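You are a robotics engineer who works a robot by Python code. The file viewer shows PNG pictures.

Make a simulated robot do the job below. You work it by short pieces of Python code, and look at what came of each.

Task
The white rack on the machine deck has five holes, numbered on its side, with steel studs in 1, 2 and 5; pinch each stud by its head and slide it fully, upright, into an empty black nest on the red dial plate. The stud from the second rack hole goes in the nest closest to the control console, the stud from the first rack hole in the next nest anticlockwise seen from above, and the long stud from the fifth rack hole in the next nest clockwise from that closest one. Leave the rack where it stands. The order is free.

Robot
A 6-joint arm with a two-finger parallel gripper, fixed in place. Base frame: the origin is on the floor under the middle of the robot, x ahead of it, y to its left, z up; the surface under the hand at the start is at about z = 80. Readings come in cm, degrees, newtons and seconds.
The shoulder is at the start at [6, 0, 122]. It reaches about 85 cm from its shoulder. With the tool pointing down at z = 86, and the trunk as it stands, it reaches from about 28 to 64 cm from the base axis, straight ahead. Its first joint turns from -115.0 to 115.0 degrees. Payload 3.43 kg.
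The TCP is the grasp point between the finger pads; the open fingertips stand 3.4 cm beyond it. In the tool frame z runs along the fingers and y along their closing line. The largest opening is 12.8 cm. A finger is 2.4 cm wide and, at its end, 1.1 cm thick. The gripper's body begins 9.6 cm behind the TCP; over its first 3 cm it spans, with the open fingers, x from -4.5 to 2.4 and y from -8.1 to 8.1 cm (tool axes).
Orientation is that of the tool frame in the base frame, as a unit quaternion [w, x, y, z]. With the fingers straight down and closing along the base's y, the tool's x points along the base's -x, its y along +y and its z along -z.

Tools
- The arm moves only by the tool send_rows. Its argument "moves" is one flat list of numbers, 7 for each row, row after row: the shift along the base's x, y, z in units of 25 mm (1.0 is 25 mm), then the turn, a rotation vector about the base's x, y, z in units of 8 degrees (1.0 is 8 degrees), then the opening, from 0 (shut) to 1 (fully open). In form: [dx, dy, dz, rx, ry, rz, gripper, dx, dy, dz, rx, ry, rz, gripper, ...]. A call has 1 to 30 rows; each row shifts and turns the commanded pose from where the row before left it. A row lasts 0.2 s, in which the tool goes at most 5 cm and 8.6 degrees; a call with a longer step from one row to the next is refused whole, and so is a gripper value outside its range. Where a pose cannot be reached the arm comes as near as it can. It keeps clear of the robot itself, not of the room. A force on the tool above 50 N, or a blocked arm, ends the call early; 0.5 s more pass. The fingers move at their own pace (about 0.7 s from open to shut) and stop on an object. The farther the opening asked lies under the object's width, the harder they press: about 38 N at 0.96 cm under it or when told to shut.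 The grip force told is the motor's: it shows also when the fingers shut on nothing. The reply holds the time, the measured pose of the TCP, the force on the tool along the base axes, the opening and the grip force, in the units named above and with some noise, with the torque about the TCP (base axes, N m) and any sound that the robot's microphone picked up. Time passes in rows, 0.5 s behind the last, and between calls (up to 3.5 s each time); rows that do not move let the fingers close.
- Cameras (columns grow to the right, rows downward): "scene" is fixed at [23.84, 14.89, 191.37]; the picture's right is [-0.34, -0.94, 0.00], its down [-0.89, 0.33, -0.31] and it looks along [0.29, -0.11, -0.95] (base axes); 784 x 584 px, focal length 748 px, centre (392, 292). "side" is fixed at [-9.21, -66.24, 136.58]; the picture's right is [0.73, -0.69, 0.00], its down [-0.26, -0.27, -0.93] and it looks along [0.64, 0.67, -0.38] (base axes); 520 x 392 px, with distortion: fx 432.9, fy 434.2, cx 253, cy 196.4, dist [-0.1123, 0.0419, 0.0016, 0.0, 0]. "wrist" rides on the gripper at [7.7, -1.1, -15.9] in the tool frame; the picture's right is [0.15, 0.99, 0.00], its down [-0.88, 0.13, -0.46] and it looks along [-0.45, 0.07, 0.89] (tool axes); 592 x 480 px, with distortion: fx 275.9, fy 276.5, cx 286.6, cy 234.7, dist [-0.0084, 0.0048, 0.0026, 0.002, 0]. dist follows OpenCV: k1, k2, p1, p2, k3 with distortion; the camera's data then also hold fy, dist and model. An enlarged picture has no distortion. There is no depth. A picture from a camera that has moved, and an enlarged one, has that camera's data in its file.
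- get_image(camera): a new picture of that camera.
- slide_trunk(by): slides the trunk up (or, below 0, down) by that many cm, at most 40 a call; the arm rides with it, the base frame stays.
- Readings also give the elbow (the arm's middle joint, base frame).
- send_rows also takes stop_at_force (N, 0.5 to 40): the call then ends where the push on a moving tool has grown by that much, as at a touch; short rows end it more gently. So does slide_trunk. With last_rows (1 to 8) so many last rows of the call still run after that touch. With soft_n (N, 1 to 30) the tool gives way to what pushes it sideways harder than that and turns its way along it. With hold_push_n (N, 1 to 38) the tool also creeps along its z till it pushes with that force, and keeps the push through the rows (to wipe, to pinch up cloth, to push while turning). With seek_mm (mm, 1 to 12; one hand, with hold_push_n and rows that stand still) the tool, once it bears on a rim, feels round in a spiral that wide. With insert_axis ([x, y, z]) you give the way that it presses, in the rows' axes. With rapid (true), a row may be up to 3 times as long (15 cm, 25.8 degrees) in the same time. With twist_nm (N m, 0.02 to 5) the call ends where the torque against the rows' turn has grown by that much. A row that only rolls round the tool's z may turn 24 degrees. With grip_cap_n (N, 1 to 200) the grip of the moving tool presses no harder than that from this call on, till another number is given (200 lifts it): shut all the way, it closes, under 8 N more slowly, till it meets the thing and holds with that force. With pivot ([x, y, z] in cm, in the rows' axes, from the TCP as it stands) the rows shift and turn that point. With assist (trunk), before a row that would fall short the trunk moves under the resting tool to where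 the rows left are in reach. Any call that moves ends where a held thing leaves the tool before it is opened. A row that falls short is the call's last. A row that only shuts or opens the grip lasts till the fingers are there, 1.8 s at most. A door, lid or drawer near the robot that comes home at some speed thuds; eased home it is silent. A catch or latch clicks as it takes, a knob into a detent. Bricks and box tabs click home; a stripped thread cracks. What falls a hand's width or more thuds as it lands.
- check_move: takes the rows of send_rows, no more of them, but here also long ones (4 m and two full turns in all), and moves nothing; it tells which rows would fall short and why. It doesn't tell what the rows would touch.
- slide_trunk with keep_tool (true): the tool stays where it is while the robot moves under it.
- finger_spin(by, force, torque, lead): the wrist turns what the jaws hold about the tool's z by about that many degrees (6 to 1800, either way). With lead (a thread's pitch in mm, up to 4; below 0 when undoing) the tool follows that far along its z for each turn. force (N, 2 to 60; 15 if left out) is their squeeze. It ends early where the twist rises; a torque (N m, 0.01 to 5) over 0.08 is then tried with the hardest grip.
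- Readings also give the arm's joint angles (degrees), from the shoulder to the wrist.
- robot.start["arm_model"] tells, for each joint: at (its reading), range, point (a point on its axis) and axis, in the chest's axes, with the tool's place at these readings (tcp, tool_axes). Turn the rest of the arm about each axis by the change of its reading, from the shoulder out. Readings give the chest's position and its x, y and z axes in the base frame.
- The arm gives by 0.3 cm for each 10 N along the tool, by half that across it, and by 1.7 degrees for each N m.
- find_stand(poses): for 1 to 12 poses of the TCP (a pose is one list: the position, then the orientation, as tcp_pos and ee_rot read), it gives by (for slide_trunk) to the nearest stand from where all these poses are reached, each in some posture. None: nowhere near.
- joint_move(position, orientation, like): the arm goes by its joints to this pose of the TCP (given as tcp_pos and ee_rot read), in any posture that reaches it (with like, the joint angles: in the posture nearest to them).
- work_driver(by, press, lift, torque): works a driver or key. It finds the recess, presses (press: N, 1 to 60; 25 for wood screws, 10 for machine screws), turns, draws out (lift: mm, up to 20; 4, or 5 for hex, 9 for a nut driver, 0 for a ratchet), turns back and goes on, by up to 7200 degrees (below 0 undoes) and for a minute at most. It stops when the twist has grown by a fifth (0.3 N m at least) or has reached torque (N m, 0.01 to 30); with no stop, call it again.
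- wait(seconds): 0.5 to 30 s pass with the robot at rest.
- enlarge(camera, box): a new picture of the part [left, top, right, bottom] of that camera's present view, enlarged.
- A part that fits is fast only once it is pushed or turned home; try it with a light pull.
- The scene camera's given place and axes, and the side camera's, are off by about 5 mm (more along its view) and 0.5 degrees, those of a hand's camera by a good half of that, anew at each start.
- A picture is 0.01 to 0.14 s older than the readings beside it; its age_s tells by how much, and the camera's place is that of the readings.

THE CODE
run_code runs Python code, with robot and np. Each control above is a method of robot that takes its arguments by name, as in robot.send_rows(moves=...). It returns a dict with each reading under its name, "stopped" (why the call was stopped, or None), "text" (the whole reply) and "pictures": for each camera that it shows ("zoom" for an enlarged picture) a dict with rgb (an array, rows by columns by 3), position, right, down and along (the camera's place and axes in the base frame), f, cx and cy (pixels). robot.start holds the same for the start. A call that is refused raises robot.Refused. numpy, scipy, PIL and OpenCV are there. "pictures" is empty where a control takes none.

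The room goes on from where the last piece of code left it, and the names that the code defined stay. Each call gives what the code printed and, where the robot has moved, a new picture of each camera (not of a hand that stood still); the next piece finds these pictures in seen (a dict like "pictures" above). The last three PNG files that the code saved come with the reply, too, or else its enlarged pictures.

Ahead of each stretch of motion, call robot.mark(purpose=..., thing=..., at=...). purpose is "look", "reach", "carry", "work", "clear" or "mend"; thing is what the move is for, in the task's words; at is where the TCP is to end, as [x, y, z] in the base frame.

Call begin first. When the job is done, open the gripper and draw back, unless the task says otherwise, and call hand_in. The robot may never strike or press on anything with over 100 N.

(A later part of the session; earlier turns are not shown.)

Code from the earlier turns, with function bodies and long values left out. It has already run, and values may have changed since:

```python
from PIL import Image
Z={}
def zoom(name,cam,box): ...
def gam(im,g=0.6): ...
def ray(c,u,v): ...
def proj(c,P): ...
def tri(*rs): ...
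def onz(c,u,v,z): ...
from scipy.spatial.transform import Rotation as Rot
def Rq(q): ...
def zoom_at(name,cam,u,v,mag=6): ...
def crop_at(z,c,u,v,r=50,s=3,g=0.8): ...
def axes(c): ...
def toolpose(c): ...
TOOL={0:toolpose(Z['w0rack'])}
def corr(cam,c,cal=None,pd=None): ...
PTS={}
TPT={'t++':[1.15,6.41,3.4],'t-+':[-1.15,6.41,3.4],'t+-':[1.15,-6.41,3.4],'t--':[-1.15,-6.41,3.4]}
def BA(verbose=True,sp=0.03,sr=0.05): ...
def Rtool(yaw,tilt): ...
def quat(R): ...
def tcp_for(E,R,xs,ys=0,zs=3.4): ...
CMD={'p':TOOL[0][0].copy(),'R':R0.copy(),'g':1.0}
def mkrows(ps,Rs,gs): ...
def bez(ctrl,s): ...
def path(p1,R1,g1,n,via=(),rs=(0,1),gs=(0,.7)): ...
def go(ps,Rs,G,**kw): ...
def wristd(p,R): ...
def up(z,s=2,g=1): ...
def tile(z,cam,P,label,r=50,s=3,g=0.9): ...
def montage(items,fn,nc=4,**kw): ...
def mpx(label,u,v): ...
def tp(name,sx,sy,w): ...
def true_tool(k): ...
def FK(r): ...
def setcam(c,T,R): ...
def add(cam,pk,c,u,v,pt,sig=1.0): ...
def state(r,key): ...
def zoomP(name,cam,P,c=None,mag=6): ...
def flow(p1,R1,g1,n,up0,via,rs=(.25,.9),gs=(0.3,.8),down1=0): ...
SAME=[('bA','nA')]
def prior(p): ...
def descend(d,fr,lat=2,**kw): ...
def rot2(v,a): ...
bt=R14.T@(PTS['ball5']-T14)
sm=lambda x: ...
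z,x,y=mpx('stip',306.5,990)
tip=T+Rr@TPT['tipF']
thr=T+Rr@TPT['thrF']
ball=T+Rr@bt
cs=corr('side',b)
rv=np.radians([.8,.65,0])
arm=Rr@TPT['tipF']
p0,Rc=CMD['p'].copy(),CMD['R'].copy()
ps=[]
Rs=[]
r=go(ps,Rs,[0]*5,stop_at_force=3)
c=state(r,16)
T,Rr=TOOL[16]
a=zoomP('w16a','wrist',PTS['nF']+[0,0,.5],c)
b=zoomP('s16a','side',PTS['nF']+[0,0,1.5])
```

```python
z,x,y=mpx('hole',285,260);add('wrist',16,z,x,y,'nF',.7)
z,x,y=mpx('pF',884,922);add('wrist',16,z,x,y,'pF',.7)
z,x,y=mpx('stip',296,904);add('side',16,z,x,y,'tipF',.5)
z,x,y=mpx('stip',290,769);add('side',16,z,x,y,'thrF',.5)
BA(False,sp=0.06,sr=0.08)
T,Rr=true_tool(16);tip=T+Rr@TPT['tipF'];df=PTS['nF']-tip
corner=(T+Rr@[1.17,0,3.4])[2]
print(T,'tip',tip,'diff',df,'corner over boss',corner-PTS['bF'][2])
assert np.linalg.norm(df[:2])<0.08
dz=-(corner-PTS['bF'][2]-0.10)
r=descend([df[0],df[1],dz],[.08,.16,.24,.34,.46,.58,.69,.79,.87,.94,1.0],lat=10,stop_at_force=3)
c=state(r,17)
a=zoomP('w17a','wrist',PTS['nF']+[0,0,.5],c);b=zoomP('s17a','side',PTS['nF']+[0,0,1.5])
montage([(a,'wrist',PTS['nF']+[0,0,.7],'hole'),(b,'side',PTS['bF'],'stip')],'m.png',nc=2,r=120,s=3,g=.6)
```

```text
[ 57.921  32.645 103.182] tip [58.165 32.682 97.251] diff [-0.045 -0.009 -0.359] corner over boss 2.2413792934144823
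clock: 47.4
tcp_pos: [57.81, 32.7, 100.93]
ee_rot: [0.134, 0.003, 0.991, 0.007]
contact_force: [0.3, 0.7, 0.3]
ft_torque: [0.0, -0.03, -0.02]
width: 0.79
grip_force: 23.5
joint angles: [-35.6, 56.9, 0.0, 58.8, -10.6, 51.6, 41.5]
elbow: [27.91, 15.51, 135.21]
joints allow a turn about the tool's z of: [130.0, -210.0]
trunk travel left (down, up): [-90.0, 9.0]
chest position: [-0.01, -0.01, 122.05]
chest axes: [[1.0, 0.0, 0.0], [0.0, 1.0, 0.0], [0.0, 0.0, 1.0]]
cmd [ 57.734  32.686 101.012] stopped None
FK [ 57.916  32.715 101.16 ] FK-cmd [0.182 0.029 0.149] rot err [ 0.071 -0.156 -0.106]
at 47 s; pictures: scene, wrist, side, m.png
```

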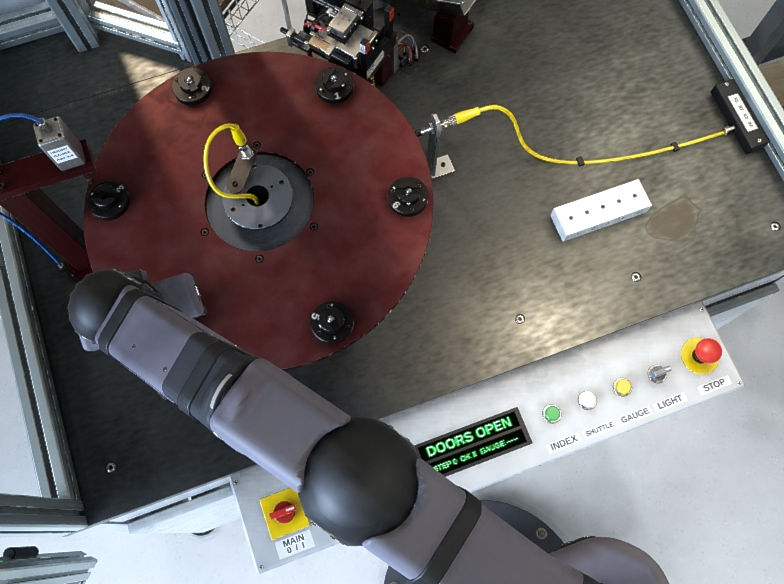

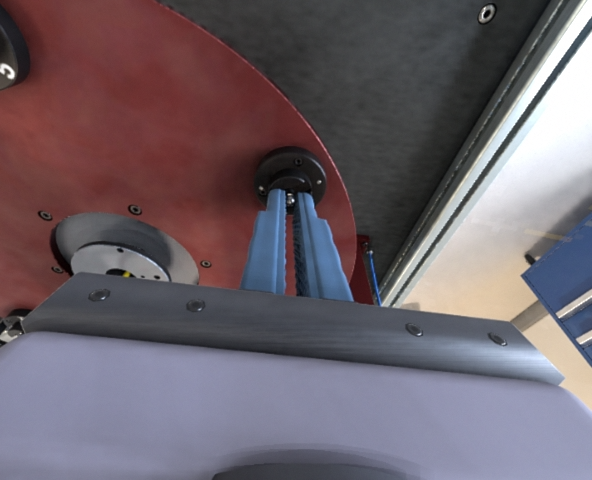

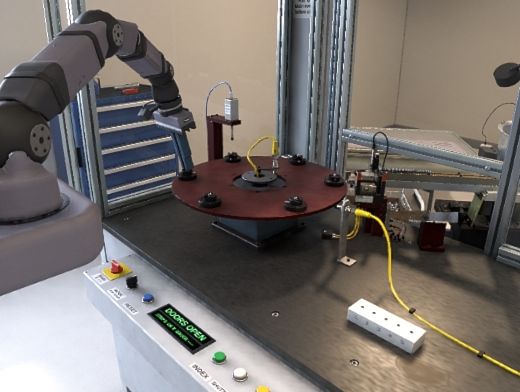

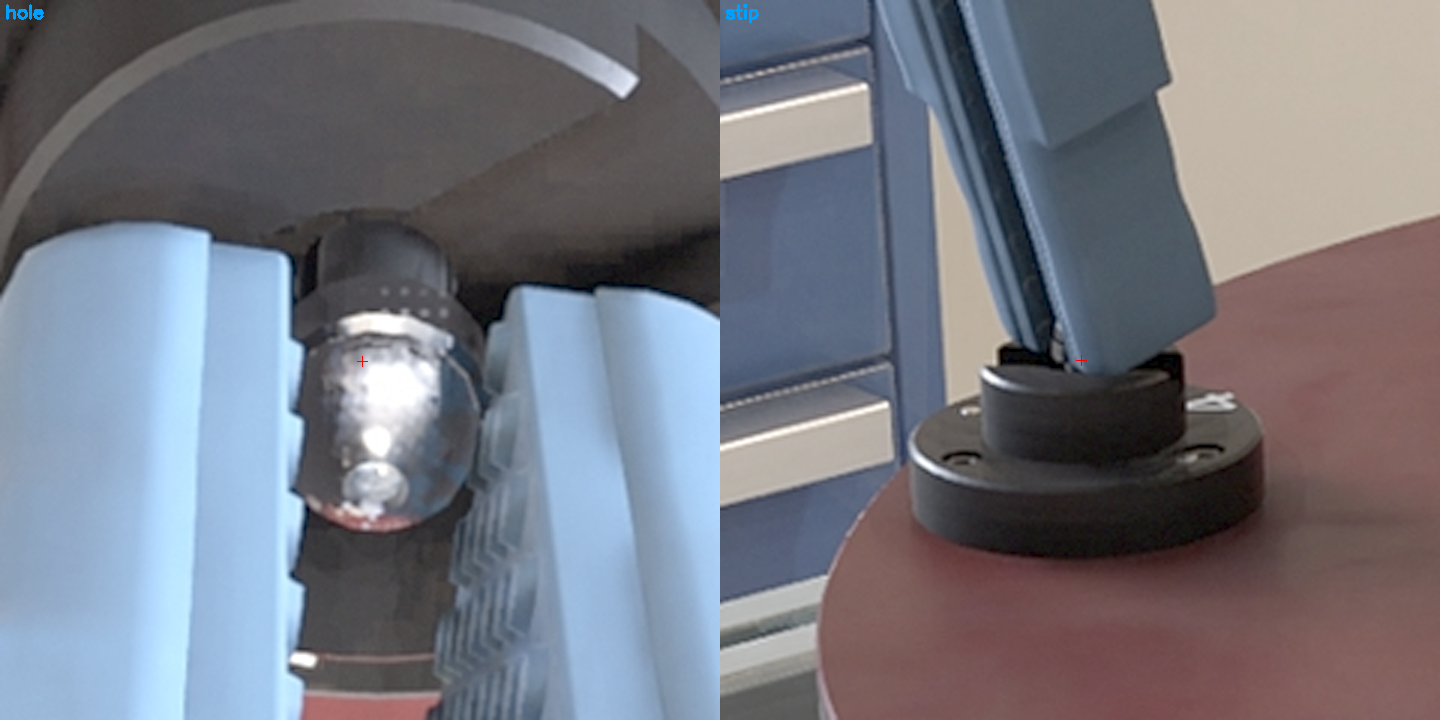

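```python
robot.mark(purpose='clear',thing='long stud from the fifth rack hole',at=[float(x) for x in CMD['p']])
r=go([CMD['p']]*2,[CMD['R']]*2,[1.1/12.83,1.8/12.83])
c=state(r,18)
a=zoomP('w18a','wrist',PTS['nF']+[0,0,.5],c);b=zoomP('s18a','side',PTS['nF']+[0,0,1.5])
montage([(a,'wrist',PTS['nF']+[0,0,.54],'hole'),(b,'side',PTS['nF']+[0,0,.54],'stip')],'m.png',nc=2,r=120,s=3,g=.6)
```

```text
clock: 48.2
tcp_pos: [57.76, 32.69, 100.94]
ee_rot: [0.134, 0.003, 0.991, 0.008]
contact_force: [0.7, 0.6, 3.5]
mean force: [0.12, 0.66, 2.06]
ft_torque: [0.07, -0.09, -0.01]
width: 1.76
grip_force: 0.1
joint angles: [-35.6, 56.7, 0.0, 59.3, -10.6, 51.2, 41.6]
elbow: [27.98, 15.78, 135.49]
joints allow a turn about the tool's z of: [130.0, -210.0]
trunk travel left (down, up): [-90.0, 9.0]
chest position: [-0.02, -0.0, 122.05]
chest axes: [[1.0, 0.0, 0.0001], [0.0, 1.0, -0.0001], [-0.0001, 0.0001, 1.0]]
cmd [ 57.734  32.686 101.012] stopped None
FK [ 57.851  32.706 101.113] FK-cmd [0.117 0.021 0.101] rot err [ 0.172 -0.218 -0.137]
at 48 s; pictures: scene, wrist, side, m.png
```

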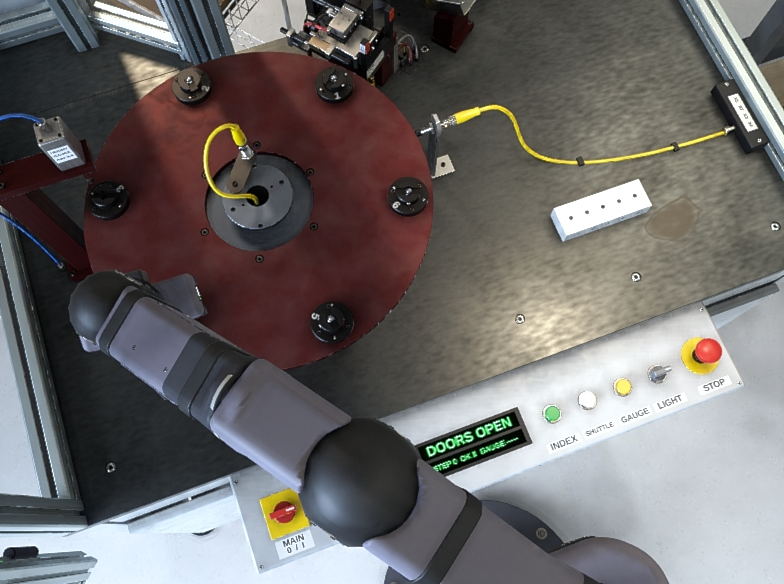

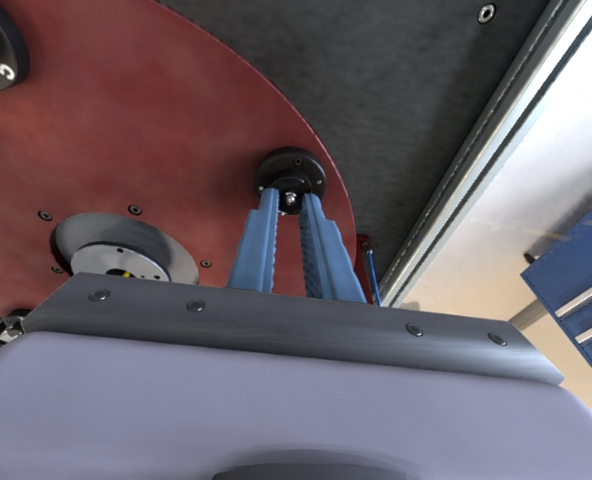

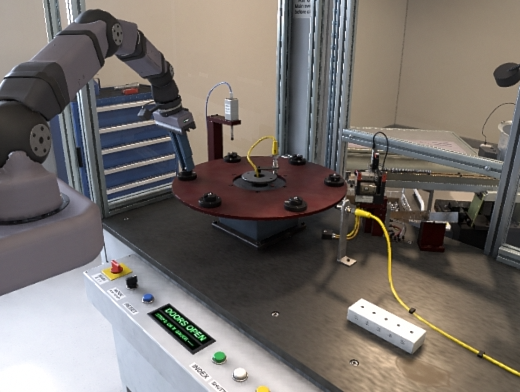

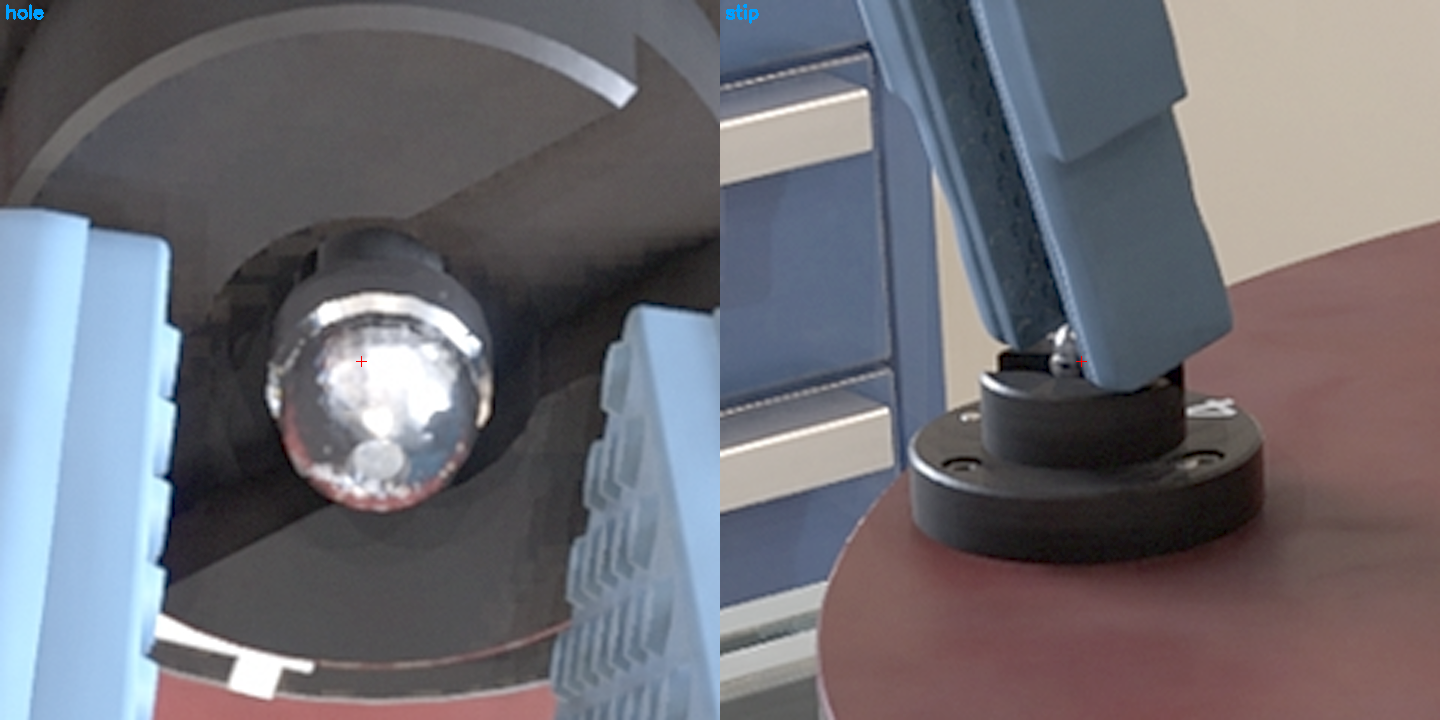

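```python
cs=corr('side',Z['s18a']);nF=PTS['nF']
o=cs['position'];dirh=(o-nF)[:2];dirh/=np.linalg.norm(dirh)
# base radius from its silhouette, then height of its foot
z,xl,yl=mpx('stip',911,490);z,xr,yr=mpx('stip',1265,490)
rad=(xr-xl)/2/cs['f']*((nF-[0,0,1.3]-o)@cs['along']);print('base radius',rad)
z,x,y=mpx('stip',1088,563)
zs=np.linspace(94,96,401);print('plate top z',zs[np.argmin([abs(proj(cs,np.r_[nF[:2]+dirh*rad,q])[1]-y) for q in zs])])
z,x,y=mpx('stip',1075,322)
zs=np.linspace(97,99,401);print('ball centre z (side)',zs[np.argmin([abs(proj(cs,np.r_[nF[:2],q])[1]-0.4*cs['f']/((nF-o)@cs['along'])-y) for q in zs])],'floor',nF[2])
print('ball to tip',np.linalg.norm(bt-TPT['tipF']),'short',np.linalg.norm(np.array([.287,0,3.087])-TPT['tipA']))
b=zoom('s18z','side',[167,160,207,190]);Image.fromarray(up(b,2,.6)).save('b.png')
```

```text
base radius 2.879662222962611
plate top z 94.99
ball centre z (side) 97.675 floor 96.89201124905786
ball to tip 2.663451312707321 short 2.012490942910046
at 48 s; pictures: b.png
```

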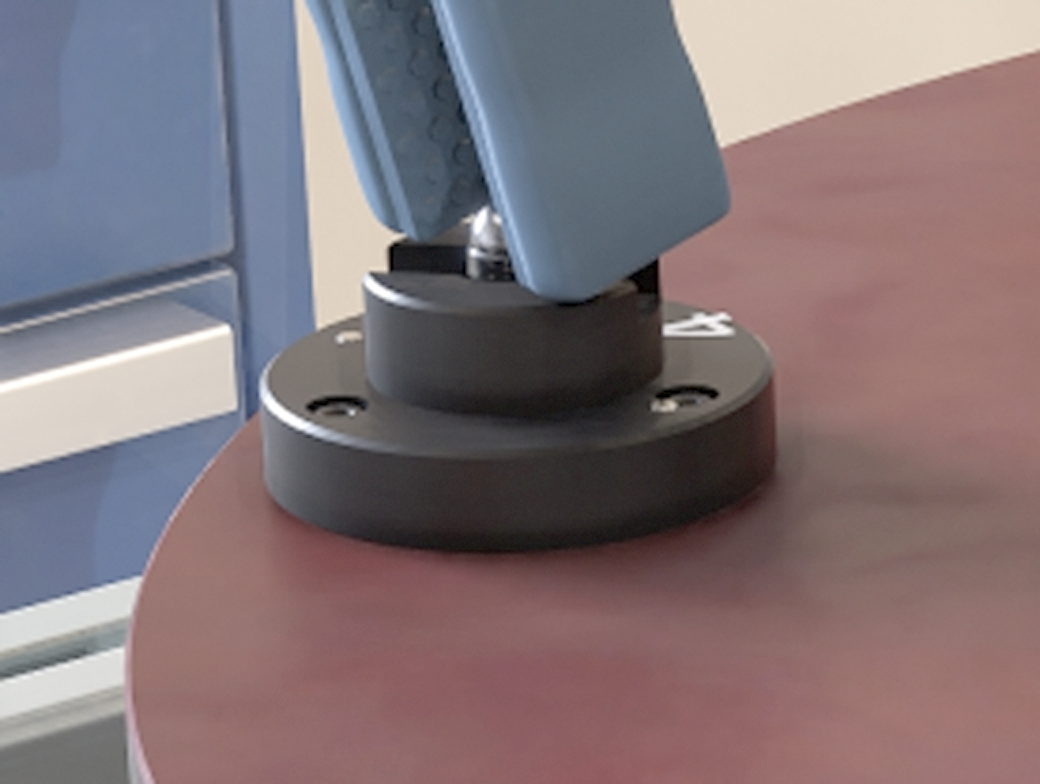

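```python
p1=CMD['p']+[-10,-2,13]
pl=flow(p1,CMD['R'],1.0,12,2.0,[CMD['p']+[0,0,9]],gs=(.4,.9))
ck=robot.check_move(moves=mkrows(*pl));print(ck['text'])
assert 'every row' in ck['text']
robot.mark(purpose='clear',thing='long stud from the fifth rack hole',at=[float(x) for x in p1])
r=go(*pl)
c=state(r,19)
items=[]
for n in 'FAB':
    items.append((zoomP('e'+n,'side',PTS['n'+n]),'side',PTS['n'+n]+[0,0,.54],'side '+n))
items.append((zoomP('ewF','wrist',PTS['nF'],c),'wrist',PTS['nF']+[0,0,.8],'wrist F'))
for n in 'AB':
    items.append((zoomP('ec'+n,'scene',PTS['n'+n]),'scene',PTS['n'+n]+[0,0,.54],'scene '+n))
montage(items,'m.png',nc=3,r=80,s=3,g=.65)
z=zoom('erack','scene',[540,160,670,257]);Image.fromarray(np.hstack([Z['rack_scene']['rgb'],z['rgb']])).save('rk.png')
```

```text
every row is in reach
clock: 50.9
tcp_pos: [47.7, 30.65, 113.99]
ee_rot: [0.133, 0.001, 0.991, 0.01]
contact_force: [-0.3, -0.2, -0.8]
ft_torque: [-0.02, 0.04, 0.0]
width: 12.8
grip_force: 0.0
joint angles: [-40.7, 28.0, 0.0, 84.6, -11.1, 55.5, 46.2]
elbow: [18.75, 11.22, 146.48]
joints allow a turn about the tool's z of: [120.0, -220.0]
trunk travel left (down, up): [-90.0, 9.0]
chest position: [-0.02, -0.02, 122.05]
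chest axes: [[1.0, 0.0, 0.0001], [0.0, 1.0, 0.0001], [-0.0001, -0.0001, 1.0]]
cmd [ 47.734  30.686 114.012] stopped None
FK [ 47.752  30.656 114.014] FK-cmd [ 0.019 -0.029  0.003] rot err [ 0.28   0.021 -0.002]
at 51 s; pictures: scene, wrist, side, m.png, rk.png
```

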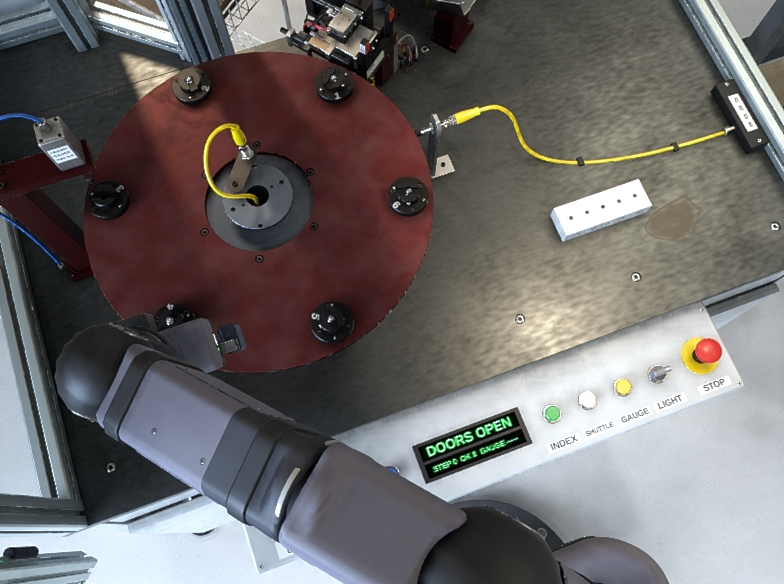

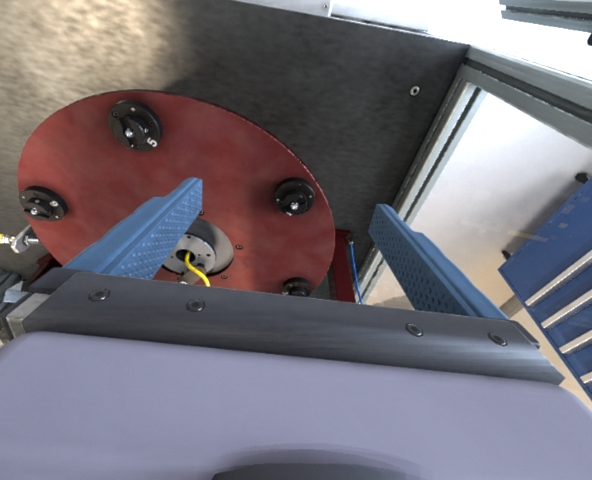

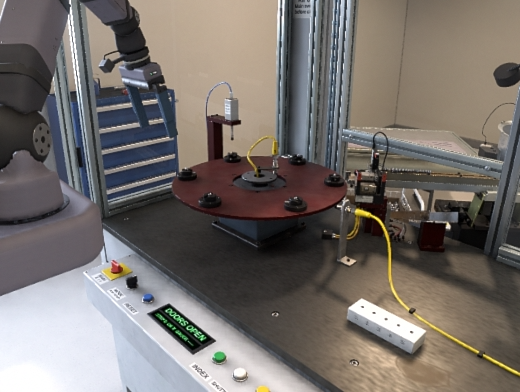

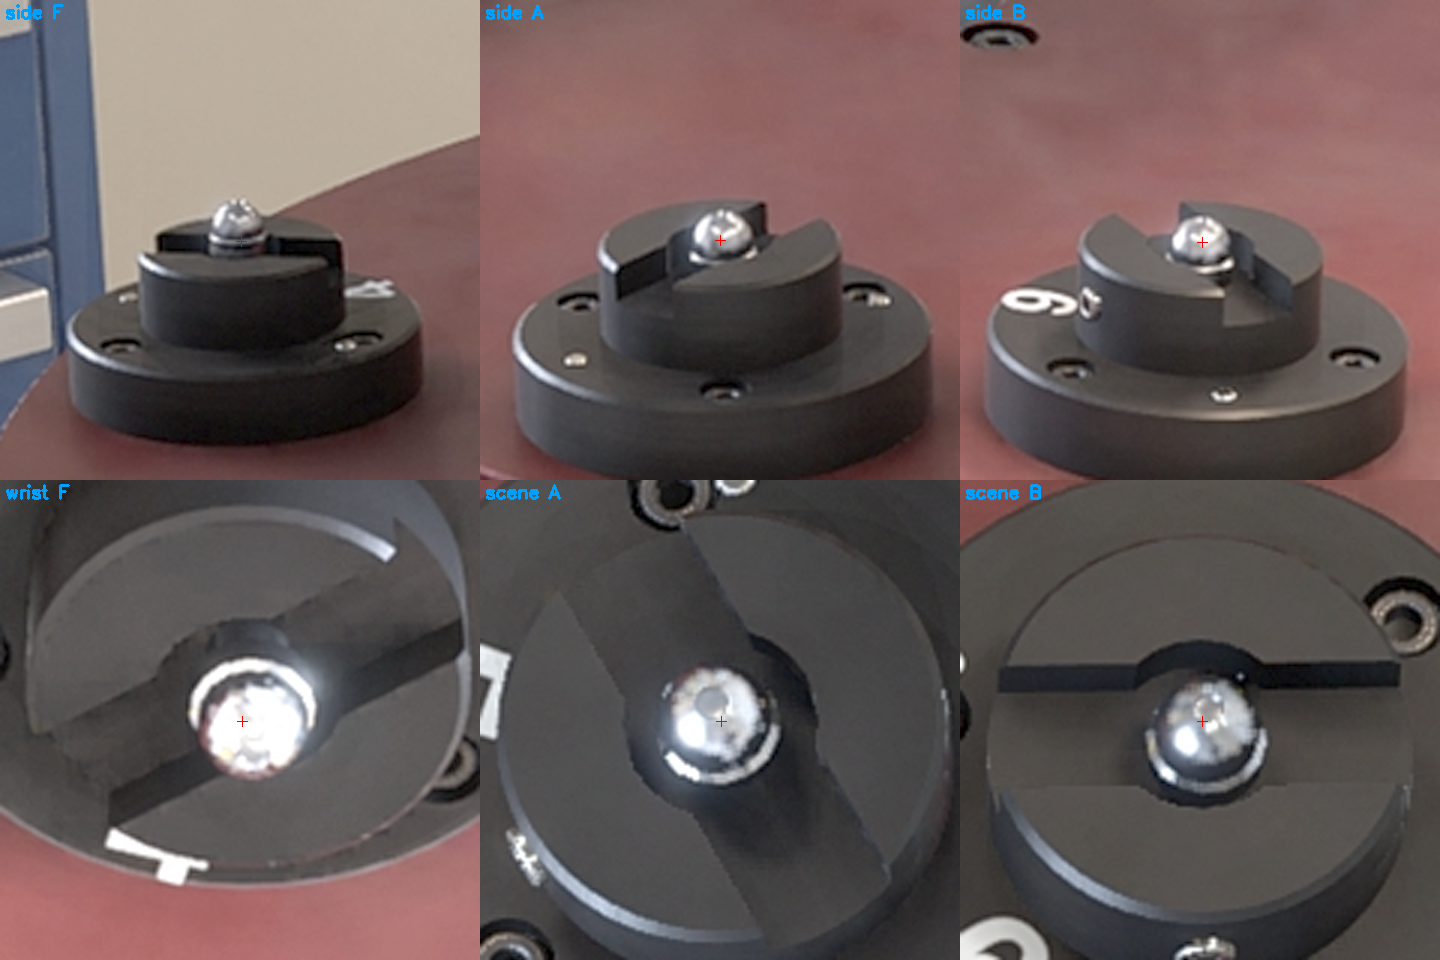

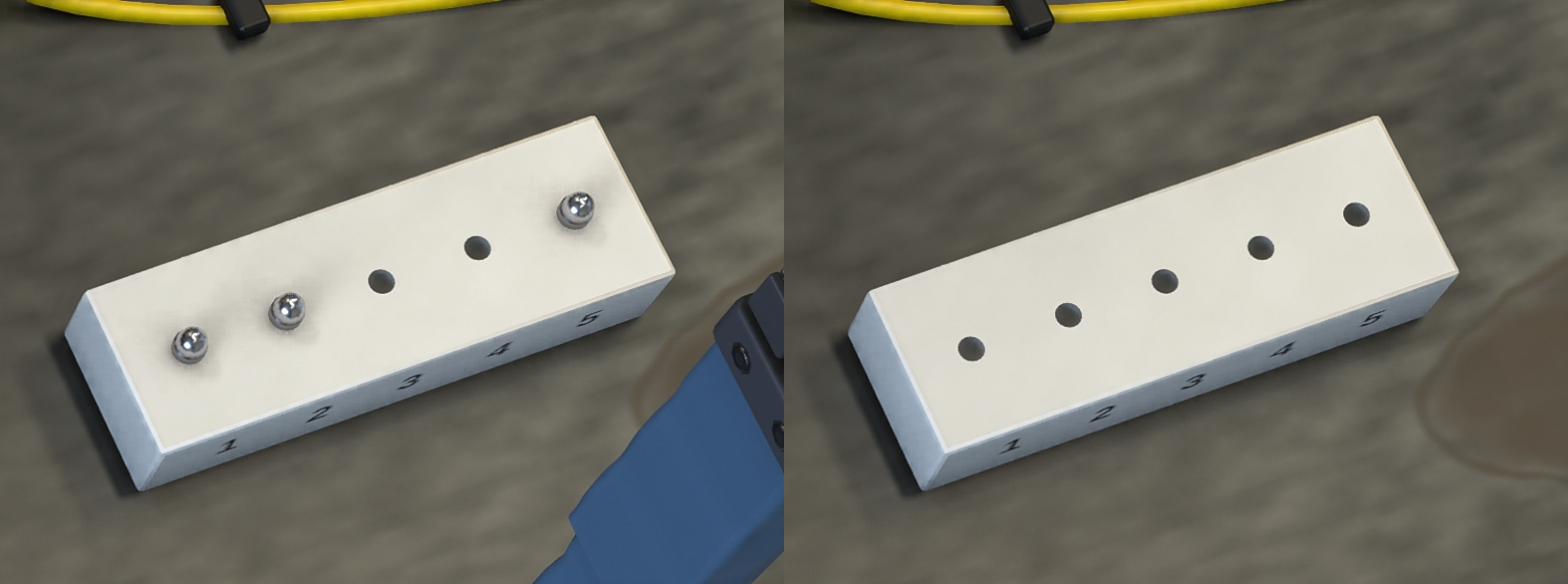

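Request:
hand_in()

```text
Handed in.
```

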